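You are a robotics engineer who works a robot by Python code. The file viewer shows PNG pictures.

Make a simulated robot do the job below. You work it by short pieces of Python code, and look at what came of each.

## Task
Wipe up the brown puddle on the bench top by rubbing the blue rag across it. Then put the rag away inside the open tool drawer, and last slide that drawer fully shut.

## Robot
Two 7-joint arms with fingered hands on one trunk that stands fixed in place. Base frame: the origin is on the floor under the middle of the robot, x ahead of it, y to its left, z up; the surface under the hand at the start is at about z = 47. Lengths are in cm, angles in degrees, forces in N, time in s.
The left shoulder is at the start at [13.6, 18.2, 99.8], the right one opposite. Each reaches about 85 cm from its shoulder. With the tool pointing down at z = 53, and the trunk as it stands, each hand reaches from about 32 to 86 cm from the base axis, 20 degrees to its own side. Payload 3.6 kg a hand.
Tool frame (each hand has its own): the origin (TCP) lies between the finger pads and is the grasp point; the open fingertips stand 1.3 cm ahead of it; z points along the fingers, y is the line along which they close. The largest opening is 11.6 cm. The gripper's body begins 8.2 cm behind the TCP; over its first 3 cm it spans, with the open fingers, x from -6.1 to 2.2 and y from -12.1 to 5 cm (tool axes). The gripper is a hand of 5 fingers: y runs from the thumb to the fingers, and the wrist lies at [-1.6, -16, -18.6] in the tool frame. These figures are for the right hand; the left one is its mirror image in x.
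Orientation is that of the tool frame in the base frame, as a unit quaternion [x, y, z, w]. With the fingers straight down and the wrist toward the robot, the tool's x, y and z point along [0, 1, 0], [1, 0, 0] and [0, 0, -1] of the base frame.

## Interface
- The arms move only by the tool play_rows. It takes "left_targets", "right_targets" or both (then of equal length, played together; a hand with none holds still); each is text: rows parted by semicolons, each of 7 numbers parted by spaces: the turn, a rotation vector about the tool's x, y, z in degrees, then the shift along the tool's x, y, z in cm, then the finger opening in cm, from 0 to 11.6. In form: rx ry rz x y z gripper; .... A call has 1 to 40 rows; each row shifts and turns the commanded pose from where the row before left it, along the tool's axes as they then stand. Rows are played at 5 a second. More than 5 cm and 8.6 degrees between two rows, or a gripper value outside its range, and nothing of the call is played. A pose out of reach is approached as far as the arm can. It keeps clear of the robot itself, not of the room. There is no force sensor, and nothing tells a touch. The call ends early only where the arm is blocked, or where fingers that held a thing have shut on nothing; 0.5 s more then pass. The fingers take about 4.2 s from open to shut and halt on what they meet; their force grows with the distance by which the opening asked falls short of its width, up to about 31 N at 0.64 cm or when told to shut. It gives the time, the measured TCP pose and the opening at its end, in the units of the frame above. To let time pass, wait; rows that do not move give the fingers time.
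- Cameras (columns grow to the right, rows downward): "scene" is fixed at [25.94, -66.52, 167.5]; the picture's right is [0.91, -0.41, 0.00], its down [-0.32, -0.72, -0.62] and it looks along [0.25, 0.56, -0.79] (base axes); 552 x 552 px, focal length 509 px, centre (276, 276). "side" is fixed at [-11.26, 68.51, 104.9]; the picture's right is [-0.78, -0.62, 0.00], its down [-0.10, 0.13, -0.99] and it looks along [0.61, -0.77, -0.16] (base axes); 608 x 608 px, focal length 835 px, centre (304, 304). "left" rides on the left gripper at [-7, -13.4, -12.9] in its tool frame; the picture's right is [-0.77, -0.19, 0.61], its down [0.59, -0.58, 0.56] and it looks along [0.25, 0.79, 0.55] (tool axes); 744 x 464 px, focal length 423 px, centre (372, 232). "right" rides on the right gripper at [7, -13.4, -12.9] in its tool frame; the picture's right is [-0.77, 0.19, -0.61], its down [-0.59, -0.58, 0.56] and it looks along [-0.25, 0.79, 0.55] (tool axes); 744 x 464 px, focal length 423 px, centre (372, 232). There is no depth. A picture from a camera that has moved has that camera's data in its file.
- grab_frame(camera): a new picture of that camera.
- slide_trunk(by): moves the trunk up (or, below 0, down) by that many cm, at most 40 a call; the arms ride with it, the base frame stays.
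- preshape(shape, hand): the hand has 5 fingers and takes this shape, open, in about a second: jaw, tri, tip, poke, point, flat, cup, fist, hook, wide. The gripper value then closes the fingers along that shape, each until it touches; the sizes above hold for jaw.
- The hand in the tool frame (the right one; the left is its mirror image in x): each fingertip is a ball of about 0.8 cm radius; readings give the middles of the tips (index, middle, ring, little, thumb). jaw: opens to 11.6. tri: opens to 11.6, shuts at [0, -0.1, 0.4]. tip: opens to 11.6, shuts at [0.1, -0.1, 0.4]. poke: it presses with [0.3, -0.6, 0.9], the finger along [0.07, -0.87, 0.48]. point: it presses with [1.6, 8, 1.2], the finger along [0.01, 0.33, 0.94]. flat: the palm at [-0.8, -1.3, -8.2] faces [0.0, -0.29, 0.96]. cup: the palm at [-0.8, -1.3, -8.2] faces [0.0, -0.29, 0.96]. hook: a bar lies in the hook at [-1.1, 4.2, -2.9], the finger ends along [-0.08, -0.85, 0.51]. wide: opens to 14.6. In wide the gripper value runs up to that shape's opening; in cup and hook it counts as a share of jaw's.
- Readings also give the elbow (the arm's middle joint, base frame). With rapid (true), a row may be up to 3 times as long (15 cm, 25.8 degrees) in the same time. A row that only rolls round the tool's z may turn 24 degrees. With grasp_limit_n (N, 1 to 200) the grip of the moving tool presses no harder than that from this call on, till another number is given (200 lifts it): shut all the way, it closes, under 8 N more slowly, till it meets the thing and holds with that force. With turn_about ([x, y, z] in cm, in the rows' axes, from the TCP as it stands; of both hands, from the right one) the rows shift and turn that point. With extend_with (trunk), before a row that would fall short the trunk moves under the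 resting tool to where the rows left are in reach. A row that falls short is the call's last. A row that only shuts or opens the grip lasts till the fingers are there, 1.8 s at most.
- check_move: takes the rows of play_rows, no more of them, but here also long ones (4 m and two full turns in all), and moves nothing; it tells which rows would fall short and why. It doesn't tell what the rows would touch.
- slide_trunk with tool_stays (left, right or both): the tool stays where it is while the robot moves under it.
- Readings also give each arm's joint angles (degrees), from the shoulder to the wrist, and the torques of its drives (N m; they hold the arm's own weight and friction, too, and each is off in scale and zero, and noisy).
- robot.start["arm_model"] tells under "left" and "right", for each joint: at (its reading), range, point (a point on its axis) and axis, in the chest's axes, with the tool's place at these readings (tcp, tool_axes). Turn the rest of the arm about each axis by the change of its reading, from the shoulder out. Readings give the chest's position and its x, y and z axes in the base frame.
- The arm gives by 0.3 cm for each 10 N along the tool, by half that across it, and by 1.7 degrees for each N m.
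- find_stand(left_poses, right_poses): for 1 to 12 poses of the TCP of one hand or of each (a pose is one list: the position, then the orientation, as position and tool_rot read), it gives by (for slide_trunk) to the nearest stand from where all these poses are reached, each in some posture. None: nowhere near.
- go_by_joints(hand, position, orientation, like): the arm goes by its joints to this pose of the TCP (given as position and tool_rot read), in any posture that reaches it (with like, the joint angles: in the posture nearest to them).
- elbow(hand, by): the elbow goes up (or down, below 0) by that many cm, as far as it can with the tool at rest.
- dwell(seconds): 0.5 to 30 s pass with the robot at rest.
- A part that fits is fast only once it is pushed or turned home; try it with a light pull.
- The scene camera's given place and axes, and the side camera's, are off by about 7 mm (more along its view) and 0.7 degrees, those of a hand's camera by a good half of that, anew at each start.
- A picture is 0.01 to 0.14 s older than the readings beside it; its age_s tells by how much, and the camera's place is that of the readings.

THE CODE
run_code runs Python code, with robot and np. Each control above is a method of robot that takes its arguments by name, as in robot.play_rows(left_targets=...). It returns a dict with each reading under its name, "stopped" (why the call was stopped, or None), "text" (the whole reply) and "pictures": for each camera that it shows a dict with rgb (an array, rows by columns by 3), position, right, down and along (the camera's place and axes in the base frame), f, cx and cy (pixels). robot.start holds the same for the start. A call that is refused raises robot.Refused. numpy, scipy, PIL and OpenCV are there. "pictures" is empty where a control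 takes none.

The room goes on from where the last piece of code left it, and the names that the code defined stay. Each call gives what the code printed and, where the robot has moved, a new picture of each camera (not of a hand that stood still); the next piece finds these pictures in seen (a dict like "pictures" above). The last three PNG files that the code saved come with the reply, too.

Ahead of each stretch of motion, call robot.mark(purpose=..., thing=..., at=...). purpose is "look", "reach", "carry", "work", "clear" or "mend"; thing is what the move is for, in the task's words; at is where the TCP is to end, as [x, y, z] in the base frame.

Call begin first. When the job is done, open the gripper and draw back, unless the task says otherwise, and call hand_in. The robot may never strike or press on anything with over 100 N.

Request:
begin()

```text
The code runs in /workdir/runs/start0.
t: 0.0
left_position: [59.6, 5.29, 122.82]
left_tool_rot: [0.707, 0.707, 0.001, -0.001]
left_finger_gap: 11.59
left_shape: jaw
left_fingertips: [[-0.92, 6.62, 0.48], [0.97, 6.59, 0.45], [2.78, 6.56, 0.0], [4.42, 6.61, -1.96], [0.05, -6.74, 0.47]]
left_joint angles: [138.4, 45.2, -41.5, 70.0, 64.1, -115.2, 45.1]
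left_joint torques: [10.3, 4.05, 6.41, -0.74, -1.17, 1.19, 0.01]
left_elbow: [37.99, 23.99, 118.57]
right_position: [50.24, -32.47, 113.48]
right_tool_rot: [0.706, 0.708, -0.001, 0.0]
right_finger_gap: 11.59
right_shape: jaw
right_fingertips: [[0.96, 6.59, 0.54], [-0.98, 6.62, 0.49], [-2.83, 6.59, 0.02], [-4.39, 6.61, -2.0], [0.01, -6.62, 0.38]]
right_joint angles: [94.9, 94.2, -9.6, 102.0, 89.1, -108.6, 32.9]
right_joint torques: [8.09, 4.4, 3.74, 0.13, -0.69, 1.2, 0.27]
right_elbow: [24.49, -46.46, 107.67]
trunk travel left (down, up): [-16.9, 59.4]
chest position: [9.37, 0.0, 97.65]
chest axes: [[0.9494, 0.0005, -0.314], [-0.0004, 1.0, 0.0002], [0.314, -0.0001, 0.9494]]
at 0 s; pictures: scene, right, left, side
```

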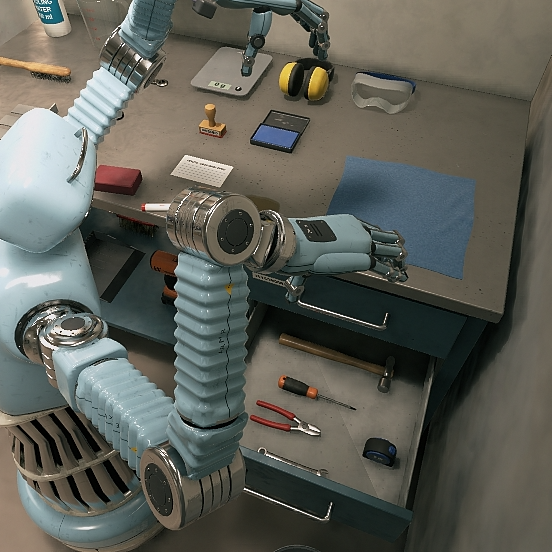

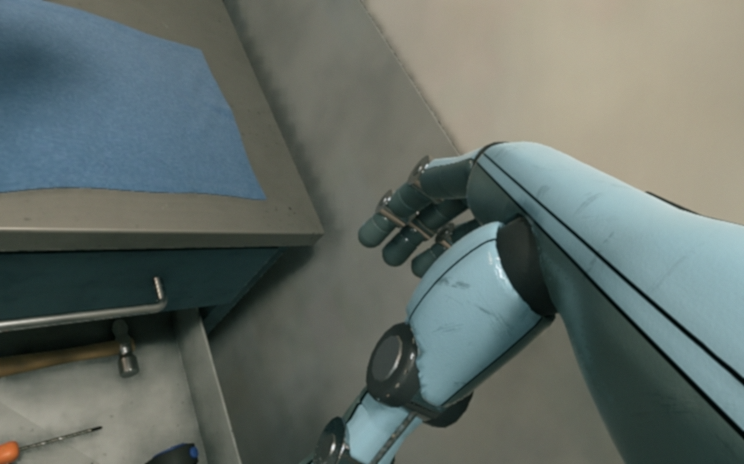

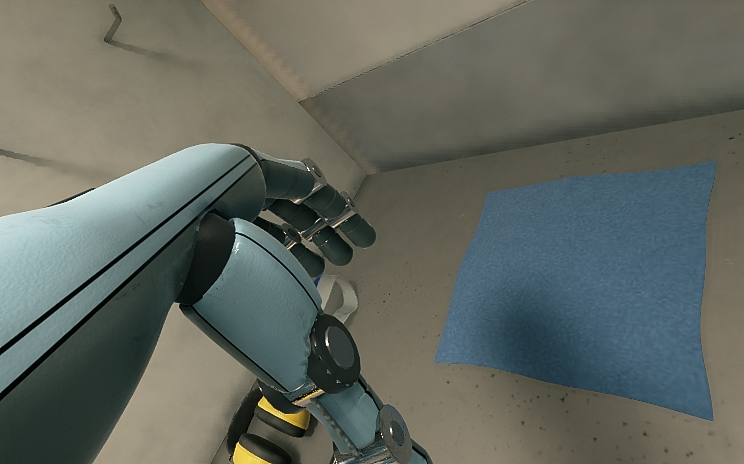

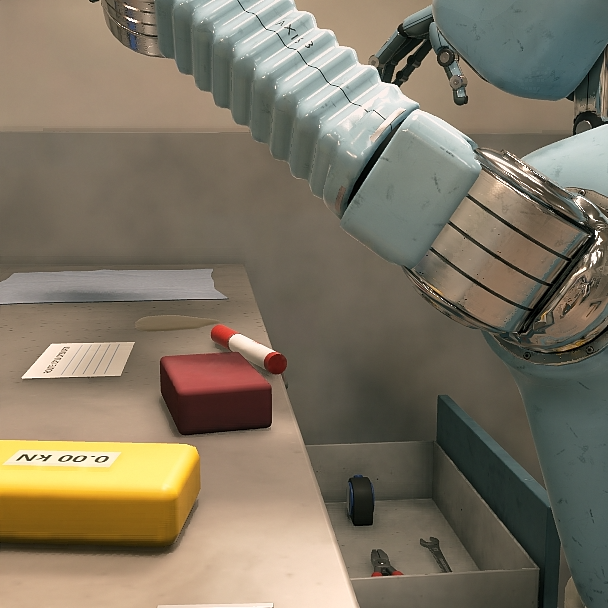

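```python
import numpy as np, cv2
from PIL import Image
S=robot.start
print(S.keys())
for k,v in S['pictures'].items():
    print(k,{a:b for a,b in v.items() if a!='rgb'})
print(S['arm_model'])
def up(pic,name,box=None,s=3):
    im=pic['rgb'] if isinstance(pic,dict) else pic
    if box: im=im[box[1]:box[3],box[0]:box[2]]
    Image.fromarray(cv2.resize(im,None,fx=s,fy=s,interpolation=cv2.INTER_CUBIC)).save(name)
P0=S['pictures']
up(P0['scene'],'a.png',s=2)
up(P0['scene'],'b.png',(130,130,520,330),s=3)
up(P0['side'],'c.png',(0,240,320,440),s=4)
```

```text
dict_keys(['stopped', 'text', 't', 'left_position', 'left_tool_rot', 'left_finger_gap', 'left_shape', 'left_fingertips', 'left_joint angles', 'left_joint torques', 'left_elbow', 'right_position', 'right_tool_rot', 'right_finger_gap', 'right_shape', 'right_fingertips', 'right_joint angles', 'right_joint torques', 'right_elbow', 'trunk travel left (down, up)', 'chest position', 'chest axes', 'pictures', 'arm_model'])
scene {'position': array([ 25.94, -66.52, 167.5 ]), 'right': array([ 0.9124, -0.4094,  0.    ]), 'down': array([-0.3219, -0.7174, -0.6179]), 'along': array([ 0.2529,  0.5637, -0.7863]), 'f': 509.2, 'cx': 276.0, 'cy': 276.0, 'age_s': 0.033}
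right {'position': array([ 36.65, -25.53, 126.35]), 'right': array([ 0.1885, -0.7687,  0.6112]), 'down': array([-0.576 , -0.5906, -0.5652]), 'along': array([ 0.7954, -0.2456, -0.554 ]), 'f': 423.4, 'cx': 372.0, 'cy': 232.0, 'age_s': 0.055}
left {'position': array([ 46.33,  -1.64, 135.67]), 'right': array([-0.1863, -0.7691, -0.6114]), 'down': array([-0.5777,  0.589 , -0.5651]), 'along': array([ 0.7947,  0.2479, -0.5541]), 'f': 423.4, 'cx': 372.0, 'cy': 232.0, 'age_s': 0.034}
side {'position': array([-11.26,  68.51, 104.9 ]), 'right': array([-0.7837, -0.6211,  0.    ]), 'down': array([-0.0991,  0.1251, -0.9872]), 'along': array([ 0.6132, -0.7737, -0.1596]), 'f': 835.2, 'cx': 304.0, 'cy': 304.0, 'age_s': 0.028}
{'left': {'at': [138.43, 45.24, -41.5, 69.99, 64.07, -115.17, 45.07], 'range': [[-66.0, 170.0], [-23.0, 147.0], [-147.0, 147.0], [2.0, 144.0], [-164.0, 164.0], [-115.0, 115.0], [-172.0, 172.0]], 'point': [[1.96, 12.48, 0.0], [3.29, 18.25, 3.36], [8.77, 20.63, 10.56], [20.52, 23.92, 28.91], [21.26, 19.49, 37.47], [18.67, 6.95, 52.28], [23.7, 6.95, 50.07]], 'axis': [[0.0001, -0.9554, -0.2953], [-0.7484, -0.1959, 0.6336], [-0.5853, -0.2543, -0.7699], [0.7296, -0.5795, -0.3632], [0.1321, 0.6405, -0.7565], [-0.2844, -0.7066, -0.6479], [-0.9156, -0.0001, 0.4021]], 'slides': [False, False, False, False, False, False, False], 'tcp': [39.72, 5.33, 39.62], 'tool_axes': [[-0.0003, 1.0, -0.0004], [0.9495, 0.0004, 0.3139], [0.3139, -0.0003, -0.9495]]}, 'right': {'at': [94.91, 94.21, -9.57, 101.98, 89.09, -108.56, 32.85], 'range': [[-66.0, 170.0], [-23.0, 147.0], [-147.0, 147.0], [2.0, 144.0], [-164.0, 164.0], [-115.0, 115.0], [-172.0, 172.0]], 'point': [[1.95, -12.43, 0.01], [3.96, -18.59, 2.09], [6.05, -27.25, 4.96], [11.15, -46.5, 14.4], [12.1, -44.19, 23.74], [12.66, -34.1, 40.52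], [17.69, -34.1, 38.31]], 'axis': [[-0.0002, -0.9553, 0.2957], [0.086, -0.2947, -0.9517], [0.2235, -0.9252, 0.3066], [-0.9717, -0.1868, 0.1446], [0.0285, 0.5152, 0.8566], [0.219, -0.8394, 0.4975], [0.9155, 0.0004, -0.4023]], 'slides': [False, False, False, False, False, False, False], 'tcp': [33.7, -32.47, 27.84], 'tool_axes': [[-0.0009, 1.0, -0.0011], [0.9496, 0.0012, 0.3136], [0.3136, -0.0007, -0.9496]]}}
at 0 s; pictures: a.png, b.png, c.png
```

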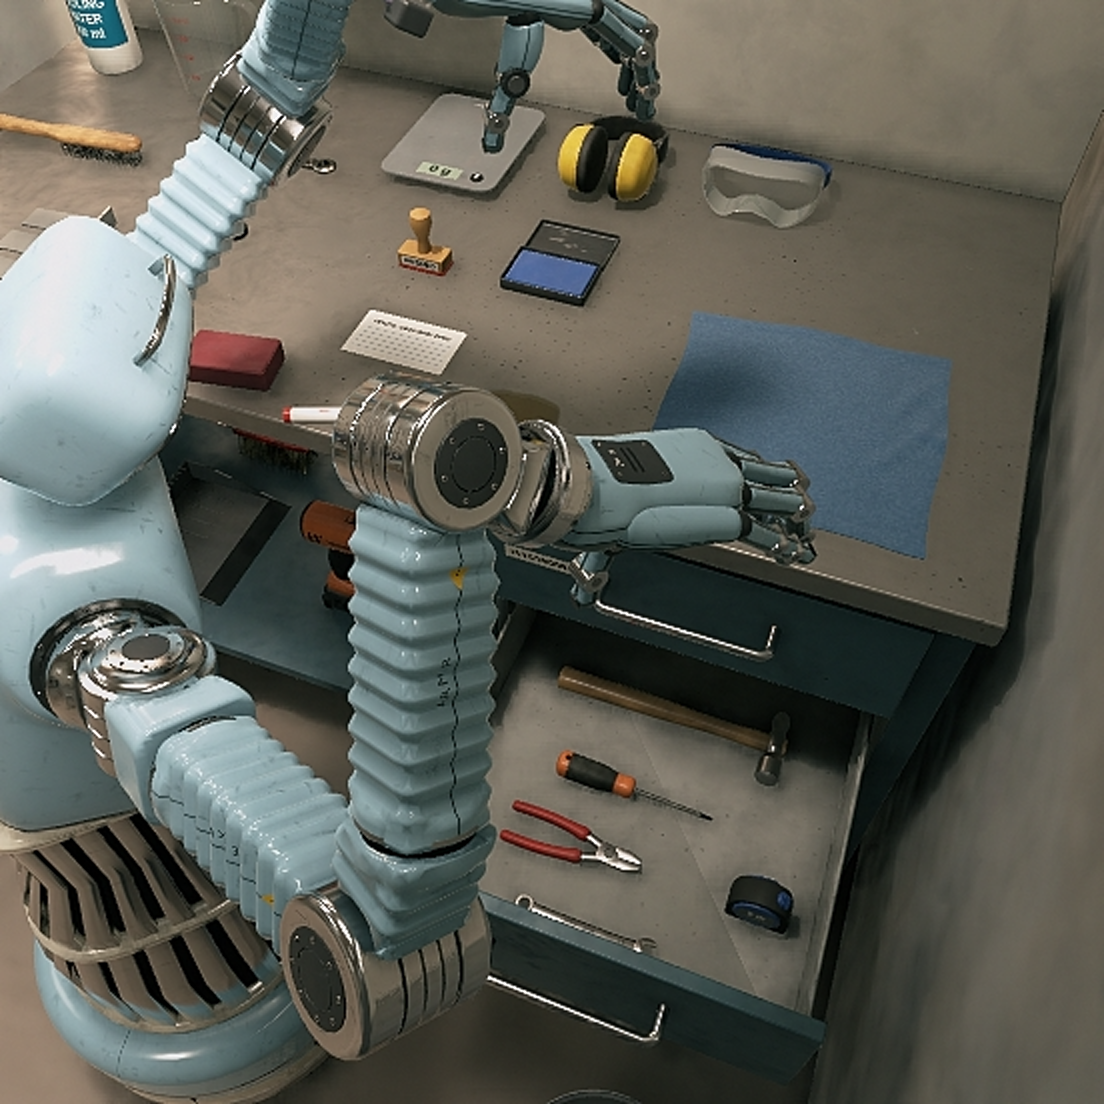

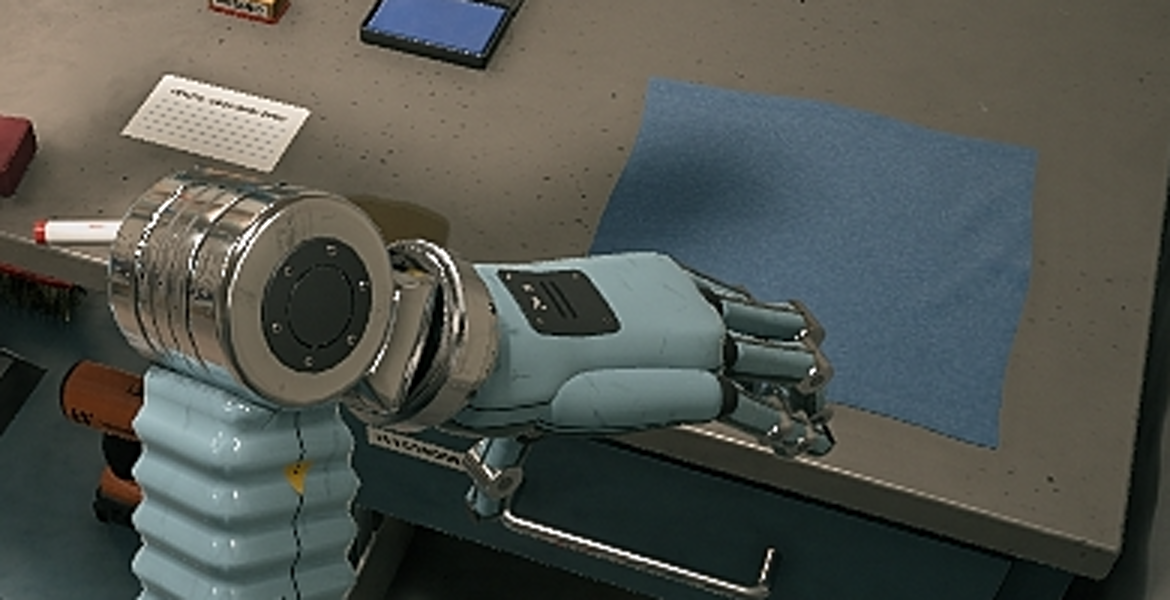

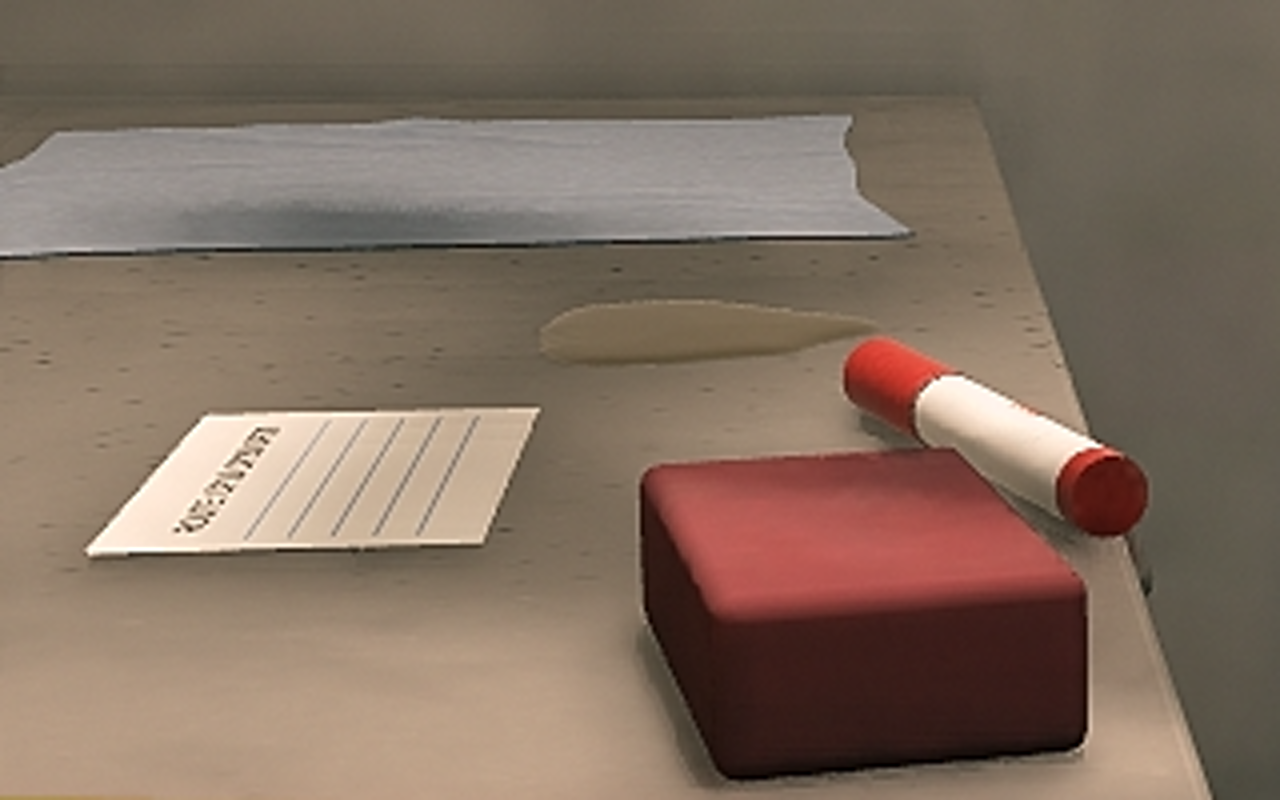

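```python
def ray(p,u,v):
    d=p['along']+p['right']*(u-p['cx'])/p['f']+p['down']*(v-p['cy'])/p['f']
    return np.array(p['position'],float),d/np.linalg.norm(d)
def tri(*obs):
    A=np.zeros((3,3));b=np.zeros(3);rs=[]
    for p,u,v in obs:
        o,d=ray(p,u,v);M=np.eye(3)-np.outer(d,d);A+=M;b+=M@o;rs.append((o,M))
    x=np.linalg.solve(A,b)
    return x.round(2),[round(float(np.linalg.norm(M@(x-o))),2) for o,M in rs]
def onz(p,u,v,z):
    o,d=ray(p,u,v);return (o+d*(z-o[2])/d[2]).round(2)
def proj(p,X):
    d=np.array(X,float)-p['position'];z=d@p['along']
    return np.stack([p['cx']+p['f']*(d@p['right'])/z,p['cy']+p['f']*(d@p['down'])/z],-1)
sc,sd,L,R=P0['scene'],P0['side'],P0['left'],P0['right']
print('far-left',tri((sc,346.5,156),(L,436,361)))
print('far-right',tri((sc,475.5,180),(L,487,193),(R,201,49),(sd,14,273)))
print('near-right',tri((sc,463,279),(L,716,162),(R,266,198),(sd,213,269)))
print('near-left',tri((L,713,420),(sd,228,298)))
print('bench corner',tri((sc,502,313),(R,323,233),(sd,244,264)))
print('bench far corner',tri((sc,530,101),(L,368,175)))
print('card',tri((sc,185.5,154.7),(sd,22,378.5)),tri((sc,233.5,166),(sd,51.5,343.7)),tri((sc,220.5,187),(sd,135,342)),tri((sc,170.5,174.5),(sd,121,376)))
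print('marker end',tri((sc,142,207),(sd,276,363)))
print('tape',tri((sc,380,449),(sd,360,497)))
print('hammer head',tri((sc,384,387),(R,128,368)))
print('screwdriver tip',tri((sc,356,409),(R,101,428)))
print('upper handle',tri((sc,385,328),(R,163,305)))
up(sc,'a.png',(220,270,500,552),s=4)
up(sd,'b.png',(290,380,608,608),s=4)
up(R,'c.png',(0,200,372,464),s=3)
```

```text
far-left (array([81.25, 16.47, 88.44]), [0.69, 0.69])
far-right (array([103.31,  -3.48,  88.73]), [1.13, 0.98, 0.62, 0.57])
near-right (array([ 82.92, -25.84,  88.77]), [1.18, 0.86, 0.73, 0.77])
near-left (array([60.03, -5.78, 89.13]), [0.29, 0.29])
bench corner (array([ 84.65, -35.51,  88.78]), [1.1, 1.09, 0.41])
bench far corner (array([138.95,  17.2 ,  86.92]), [1.17, 1.17])
card (array([46.25, 32.25, 88.87]), [0.41, 0.41]) (array([55.17, 23.32, 89.07]), [0.47, 0.47]) (array([49.84, 17.81, 89.01]), [0.48, 0.48]) (array([40.83, 26.85, 88.84]), [0.42, 0.42])
marker end (array([31.88, 18.29, 89.59]), [0.41, 0.41])
tape (array([ 63.47, -39.46,  51.81]), [0.81, 0.81])
hammer head (array([ 74.22, -24.84,  47.01]), [0.89, 0.89])
screwdriver tip (array([ 64.27, -27.27,  47.87]), [1.02, 1.02])
upper handle (array([ 69.71, -23.56,  75.85]), [0.98, 0.98])
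at 0 s; pictures: a.png, b.png, c.png
```

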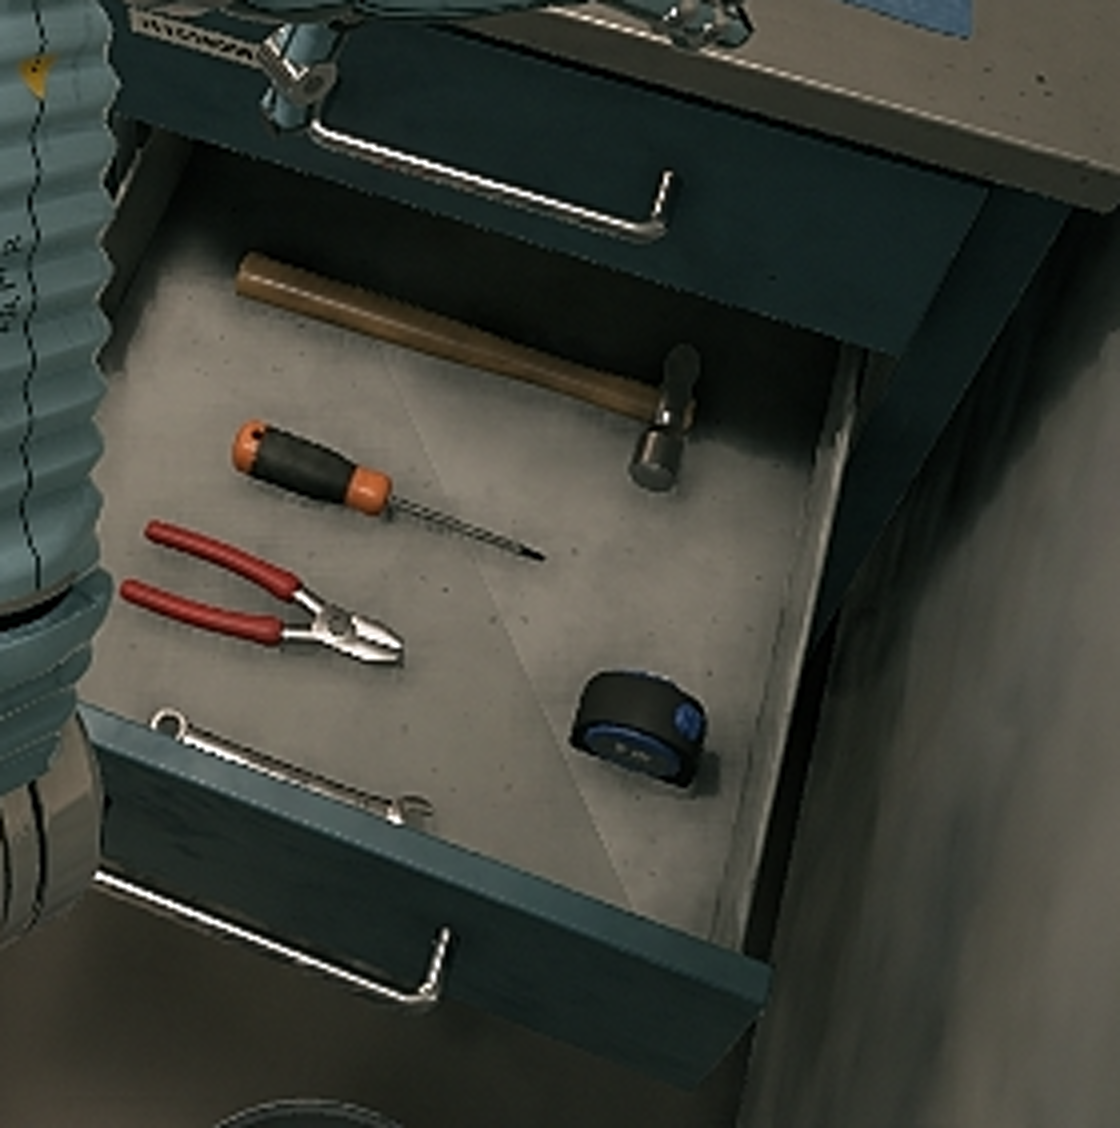

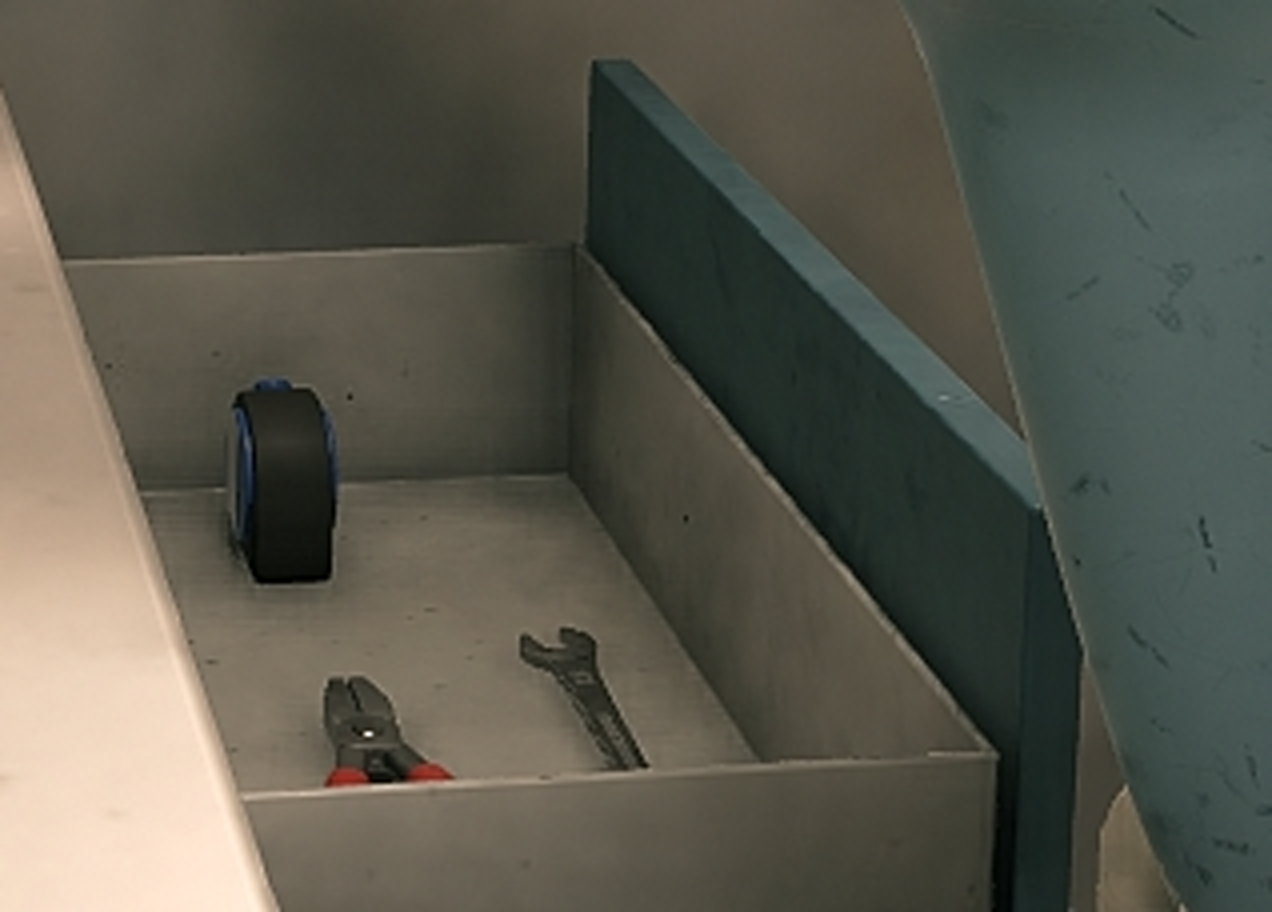

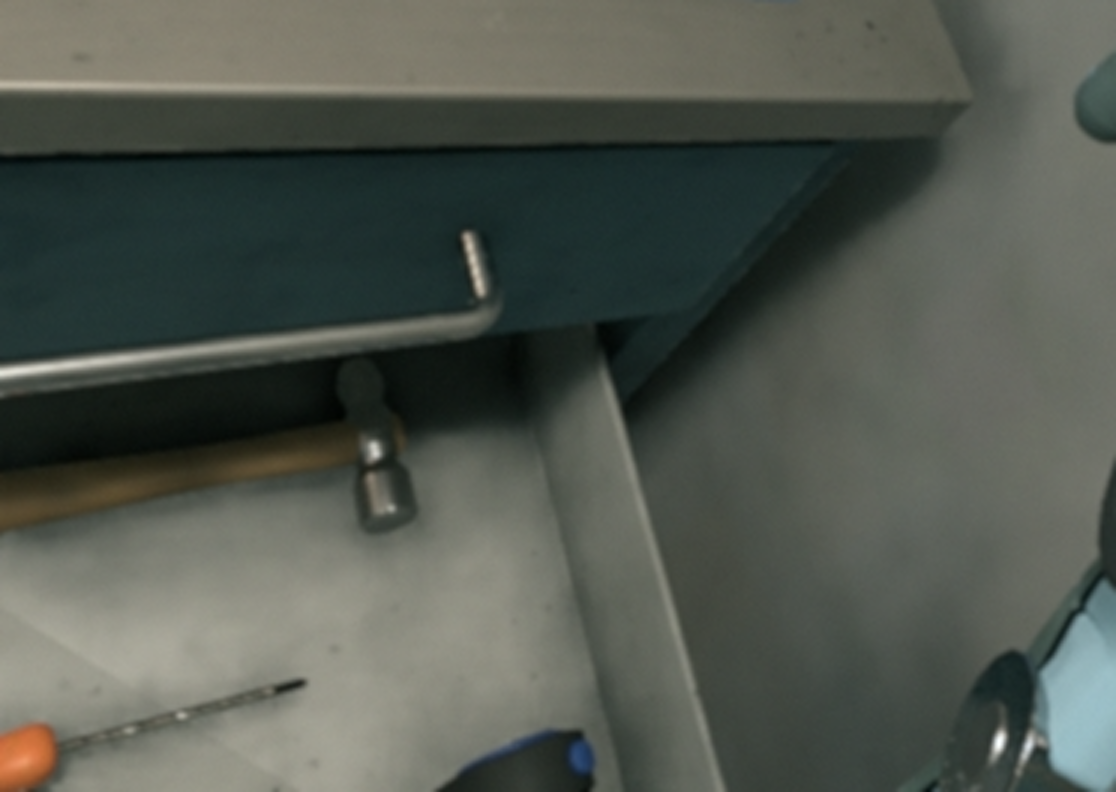

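```python
from scipy.spatial.transform import Rotation as Rot, Slerp
def pose(r,h): return np.array(r[h+'_position'],float),Rot.from_quat(r[h+'_tool_rot'])
def tips(r,h):
    p,Q=pose(r,h);return p+Q.apply(np.array(r[h+'_fingertips']))
def crop(p,c,w=20,s=8,pts=None,rad=None):
    im=p['rgb'];x0=int(round(c[0]))-w;y0=int(round(c[1]))-w
    pad=cv2.copyMakeBorder(im,200,200,200,200,cv2.BORDER_CONSTANT)
    t=cv2.resize(pad[y0+200:y0+200+2*w,x0+200:x0+200+2*w],None,fx=s,fy=s,interpolation=cv2.INTER_CUBIC).copy()
    for i,q in enumerate([c] if pts is None else pts):
        xy=(int((q[0]-x0)*s),int((q[1]-y0)*s))
        cv2.drawMarker(t,xy,(255,0,0),cv2.MARKER_CROSS,10,1)
        if rad is not None: cv2.circle(t,xy,int(rad[i]*s),(255,255,0),1)
    return t
def sheet(ts,n,name):
    while len(ts)%n: ts=ts+[np.zeros_like(ts[0])]
    Image.fromarray(np.vstack([np.hstack(ts[i:i+n]) for i in range(0,len(ts),n)])).save(name)
def tipcrop(p,T,w,s):
    uv=proj(p,T);rad=0.8*p['f']/((T-p['position'])@p['along'])
    return crop(p,(uv.min(0)+uv.max(0))/2,w,s,uv,rad)
TL,TR=tips(S,'left'),tips(S,'right')
sheet([tipcrop(sc,TL,50,6),tipcrop(sc,TR,75,4),tipcrop(sd,TR,60,5),tipcrop(R,TR[:4],75,4),tipcrop(L,TL[:4],75,4)],3,'a.png')
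C={'fl':[('scene',346.7,156.3),('left',436,361.5)],
'fr':[('scene',475.7,180),('left',487,193.5),('right',201,49),('side',14,273)],
'nr':[('scene',463,279.5),('left',716.5,162),('right',266.5,198.5),('side',213,269)],
'nl':[('left',713.5,420.5),('side',228.5,298.5)],
'bc':[('scene',502.5,313.5),('right',323.5,233.5),('side',244,264)],
'c1':[('scene',185.5,154.7),('side',22,378.5)],'c2':[('scene',233.5,166),('side',51.5,343.7)],'c3':[('scene',220.5,187),('side',135,342)],'c4':[('scene',170.5,174.5),('side',121,376)],
'sdt':[('scene',356.3,409.3),('right',102,427.7)],
'hb':[('scene',387.2,313.5),('right',156.5,277.5)],
'df':[('scene',413.3,511.8),('side',438,395)],
'ud':[('scene',444,359),('right',231,303.5)]}
sheet([crop(P0[c],(u,v),12,10) for k in C for c,u,v in C[k]],6,'b.png')
```

```text
at 0 s; pictures: a.png, b.png
```

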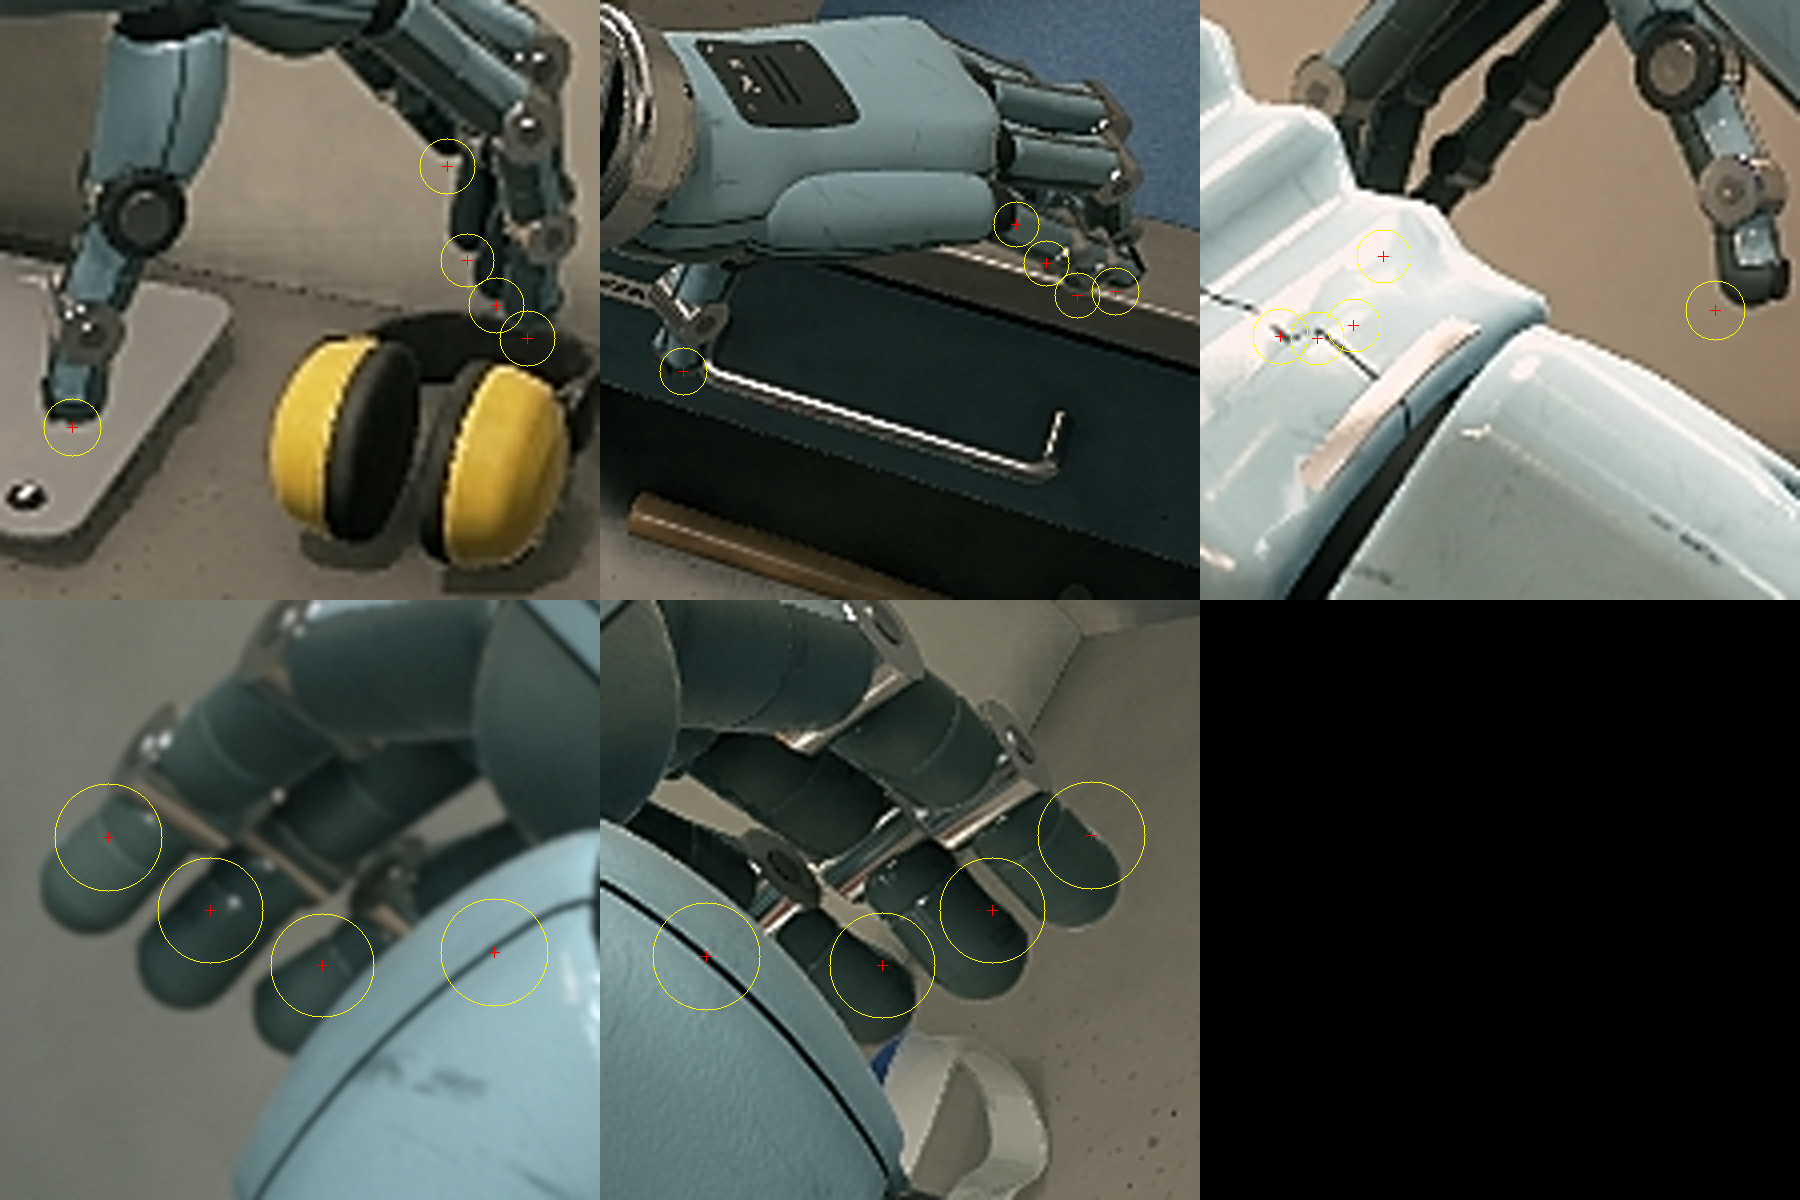

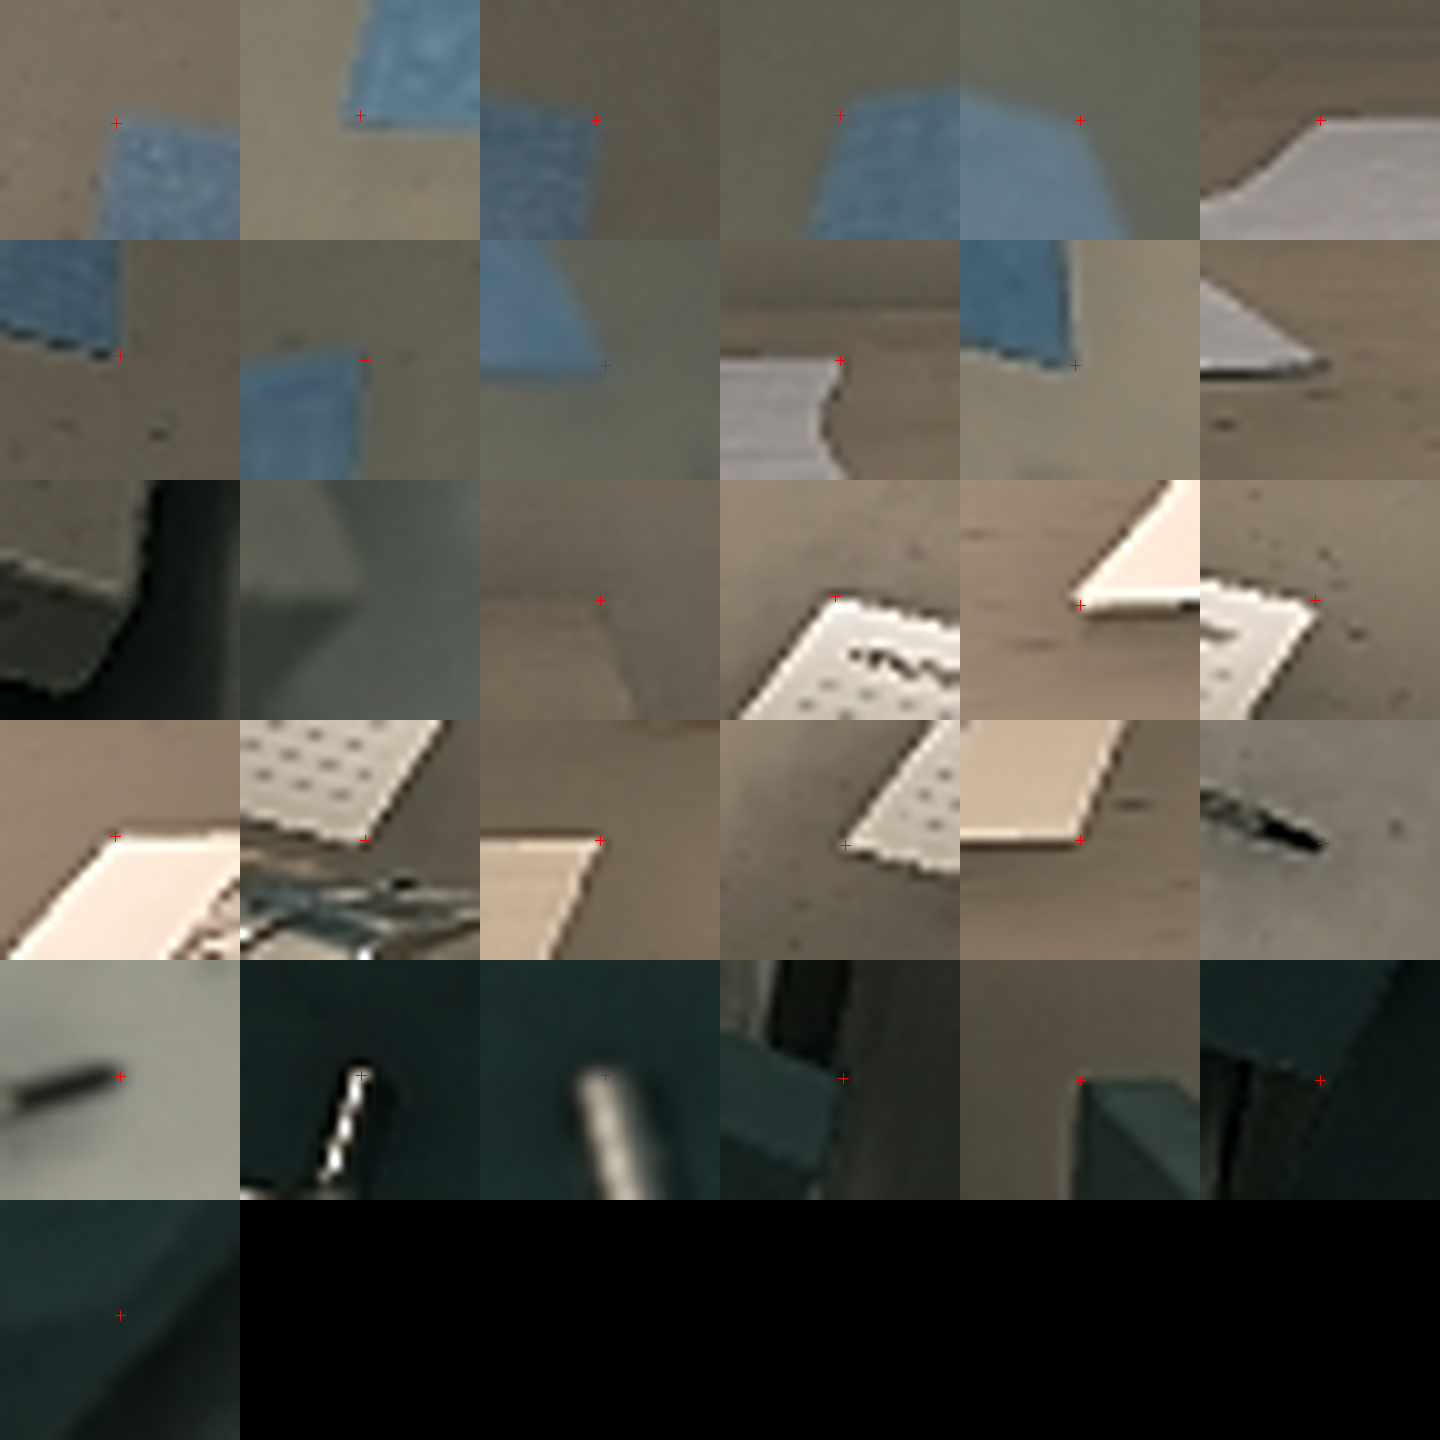

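```python
from scipy.optimize import least_squares
CN=['scene','side','left','right']
def fix(p,e):
    M=np.stack([p['right'],p['down'],p['along']],1)
    M2=M@Rot.from_rotvec(np.radians(e[3:])).as_matrix()
    q=dict(p);q['position']=p['position']+M@e[:3];q['right'],q['down'],q['along']=M2.T
    return q
OBS={k:[(c,P0[c],u,v) for c,u,v in C[k]] for k in C if k!='ud'}
OBS['fl']=[('scene',sc,347.2,155.5),('left',L,434.3,362.3)]
OBS['fr'][1]=('left',L,487,192.5)
OBS['nr'][1]=('left',L,716.7,161)
KN=[]
def known(c,p,X,off,sig): KN.append((c,p,X,proj(p,X)+np.array(off),sig))
known('scene',sc,TL[4],(0,-5.3),1);known('scene',sc,TL[2],(0.5,-5.3),1.2);known('scene',sc,TR[4],(-1.2,-4.7),1.2)
known('side',sd,TR[4],(6,-5.4),1)
for i,o in enumerate([(-4.5,12),(-5.7,12.5),(-5.5,10)]): known('right',R,TR[i],o,3)
for i,o in enumerate([(-4.7,11.2),(-3.5,10),(-4,8)]): known('left',L,TL[i],o,3)
FLAT={'fl':.3,'fr':.3,'nr':.3,'nl':.3,'bc':-0.05,'c1':.08,'c2':.08,'c3':.08,'c4':.08}
def BA():
    ks=list(OBS)
    X0=np.array([tri(*[(p,u,v) for c,p,u,v in OBS[k]])[0] for k in ks])
    def res(x):
        E=dict(zip(CN,x[:24].reshape(4,6)));zb=x[24];X=x[25:].reshape(-1,3);r=[]
        for c in CN:
            s=1 if c in('scene','side') else .6
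            r+=list(E[c]/(s*np.array([.5,.5,.9,.5,.5,.5])))
        for k,Xi in zip(ks,X):
            for c,p,u,v in OBS[k]: r+=list((proj(fix(p,E[c]),Xi)-[u,v])/.6)
            if k in FLAT: r.append((Xi[2]-zb-FLAT[k])/.08)
        for c,p,Xi,uv,s in KN: r+=list((proj(fix(p,E[c]),Xi)-uv)/s)
        return np.array(r)
    s=least_squares(res,np.r_[np.zeros(24),89,X0.ravel()])
    cov=np.linalg.inv(s.jac.T@s.jac)
    print('cost',s.cost,len(s.fun),'zb',s.x[24],np.sqrt(cov[24,24]))
    return dict(zip(CN,s.x[:24].reshape(4,6))),s.x[24],dict(zip(ks,s.x[25:].reshape(-1,3)))
E,ZB,X=BA()
np.set_printoptions(precision=2,suppress=True)
print(E);print(X)
F={c:fix(P0[c],E[c]) for c in CN}
for c,u,v in [('side',244,264),('side',352,600),('scene',502.5,313.5),('scene',100,199),('right',0,229),('right',323.5,233.5)]:
    print(c,onz(F[c],u,v,ZB))
```

```text
cost 15.773808361791271 111 zb 88.0502269088373 0.2233158026019015
{'scene': array([ 0.4 ,  0.4 ,  0.35, -0.19, -0.37,  0.05]), 'side': array([-0.17,  0.35,  0.31, -0.16, -0.31, -0.04]), 'left': array([ 0.19, -0.35, -0.02,  0.54,  0.04, -0.06]), 'right': array([ 0.21, -0.49,  0.5 ,  0.25,  0.35, -0.38])}
{'fl': array([81.26, 16.05, 88.34]), 'fr': array([104.1 ,  -3.59,  88.3 ]), 'nr': array([ 83.6 , -26.16,  88.34]), 'nl': array([60.98, -6.25, 88.28]), 'bc': array([ 85.52, -35.61,  88.04]), 'c1': array([46.05, 32.6 , 88.13]), 'c2': array([55.06, 23.68, 88.2 ]), 'c3': array([49.76, 18.17, 88.17]), 'c4': array([40.67, 27.2 , 88.12]), 'sdt': array([ 64.32, -27.91,  48.49]), 'hb': array([ 71.53, -21.45,  77.37]), 'df': array([ 58.55, -55.32,  65.53])}
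side [ 86.03 -36.17  88.05]
side [ 6.27 43.96 88.05]
scene [ 85.61 -35.6   88.05]
scene [23.89 25.79 88.05]
right [ 59.93 -10.43  88.05]
right [ 85.38 -35.59  88.05]
at 0 s; pictures: none, as the robot has not moved
```

```python
U=np.array([1,-1,0])/2**.5;V=np.array([1,1,0])/2**.5;Z=np.array([0,0,1.])
BM=np.stack([U,V,Z],1)
def W(u,v,z): return u*U+v*V+z*Z
def B(X): return (np.array(X)@BM).round(2)
def top(p,z,ur=(-10,90),vr=(25,85),s=10,grid=True):
    uu,vv=np.meshgrid(np.arange(ur[0],ur[1],1/s),np.arange(vr[1],vr[0],-1/s))
    Xw=uu[...,None]*U+vv[...,None]*V+z*Z
    uv=(proj(p,Xw)-.5).astype(np.float32)
    im=cv2.remap(p['rgb'],uv[...,0],uv[...,1],cv2.INTER_CUBIC)
    im[((Xw-p['position'])@p['along'])<0]=0
    if grid:
        for u in range(int(np.ceil(ur[0]/10))*10,ur[1],10):
            for v in range(int(np.ceil(vr[0]/10))*10,vr[1],10):
                xy=(int((u-ur[0])*s),int((vr[1]-v)*s));cv2.drawMarker(im,xy,(255,255,0),cv2.MARKER_CROSS,8,1)
                cv2.putText(im,f'{u},{v}',(xy[0]+3,xy[1]-3),0,.35,(255,255,0),1)
    return im
sheet([top(F[c],ZB,s=8) for c in CN],2,'a.png')
for k in X: print(k,B(X[k]))
print('drawer front top',[B(onz(F['side'],*q,65.5)) for q in [(438,395),(447,395),(547.5,507.5)]],[B(onz(F['scene'],*q,65.5)) for q in [(413.3,511.8),(411,521),(243,455)]])
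for z in (56,57,58): print(z,'wall top',[B(onz(F['side'],*q,z)) for q in [(434,441),(306,445),(539,568),(351,579)]])
for z in (47,47.5): print(z,'floor',B(onz(F['side'],432.5,498.5,z)))
print('tools',{k:B(onz(F['scene'],*q)) for k,q in dict(tape=(380,449,52),plier_tip=(320,433,48),plier_end=(252,418,48),sd_end=(279,381,48.5),ham_end=(280,338,48.5),ham_head=(384,388,48.5),wr1=(262,451,47.5),wr2=(325,472,47.5)).items()})
def onv(p,u,v,vv):
    o,d=ray(p,u,v);return o+d*(vv-o@V)/(d@V)
print('handle base',B(onv(F['scene'],331.5,502.5,0.4)),'bar',[B(onz(F['scene'],*q,58)) for q in [(327,520),(245,489.5)]])
print('upper', [B(onv(F['scene'],*q,35.4)) for q in [(444,359),(468,317),(387.2,313.5)]],[B(onz(F['scene'],*q,77.3)) for q in [(384,328),(299,303)]])
print('hands',B(S['left_position']),B(S['right_position']),'shoulders',B([13.6,18.2,99.8]),B([13.6,-18.2,99.8]))
```

```text
fl [46.1  68.81 88.34]
fr [76.15 71.07 88.3 ]
nr [77.61 40.62 88.34]
nl [47.54 38.7  88.28]
bc [85.65 35.29 88.04]
c1 [ 9.52 55.61 88.13]
c2 [22.19 55.68 88.2 ]
c3 [22.34 48.03 88.17]
c4 [ 9.53 47.99 88.12]
sdt [65.22 25.75 48.49]
hb [65.75 35.41 77.37]
df [80.52  2.29 65.53]
drawer front top [array([80.57,  2.23, 65.5 ]), array([80.39,  0.69, 65.5 ]), array([31.95,  2.52, 65.5 ])] [array([80.55,  2.33, 65.5 ]), array([80.48,  0.63, 65.5 ]), array([46.89,  0.7 , 65.5 ])]
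56 wall top [array([84.11,  1.75, 56.  ]), array([84.47, 24.78, 56.  ]), array([35.81,  1.55, 56.  ]), array([35.62, 24.88, 56.  ])]
57 wall top [array([81.22,  2.55, 57.  ]), array([81.57, 25.1 , 57.  ]), array([33.92,  2.35, 57.  ]), array([33.72, 25.21, 57.  ])]
58 wall top [array([78.33,  3.35, 58.  ]), array([78.67, 25.43, 58.  ]), array([32.02,  3.16, 58.  ]), array([31.83, 25.53, 58.  ])]
47 floor [79.73  2.96 47.  ]
47.5 floor [78.55  3.29 47.5 ]
tools {'tape': array([72.8 , 16.91, 52.  ]), 'plier_tip': array([58.74, 17.13, 48.  ]), 'plier_end': array([42.12, 14.79, 48.  ]), 'sd_end': array([44.87, 26.1 , 48.5 ]), 'ham_end': array([40.62, 38.03, 48.5 ]), 'ham_head': array([70.23, 33.7 , 48.5 ]), 'wr1': array([47.33,  8.36, 47.5 ]), 'wr2': array([62.6 ,  9.04, 47.5 ])}
handle base [65.92  0.4  58.3 ] bar [array([66.06, -2.96, 58.  ]), array([48.66, -3.44, 58.  ])]
upper [array([80.23, 35.4 , 67.09]), array([80.57, 35.4 , 84.04]), array([65.75, 35.4 , 77.39])] [array([65.97, 31.7 , 77.3 ]), array([47.47, 31.4 , 77.3 ])]
hands [ 38.4   45.88 122.82] [ 58.48  12.57 113.48] shoulders [-3.25 22.49 99.8 ] [22.49 -3.25 99.8 ]
at 0 s; pictures: a.png
```

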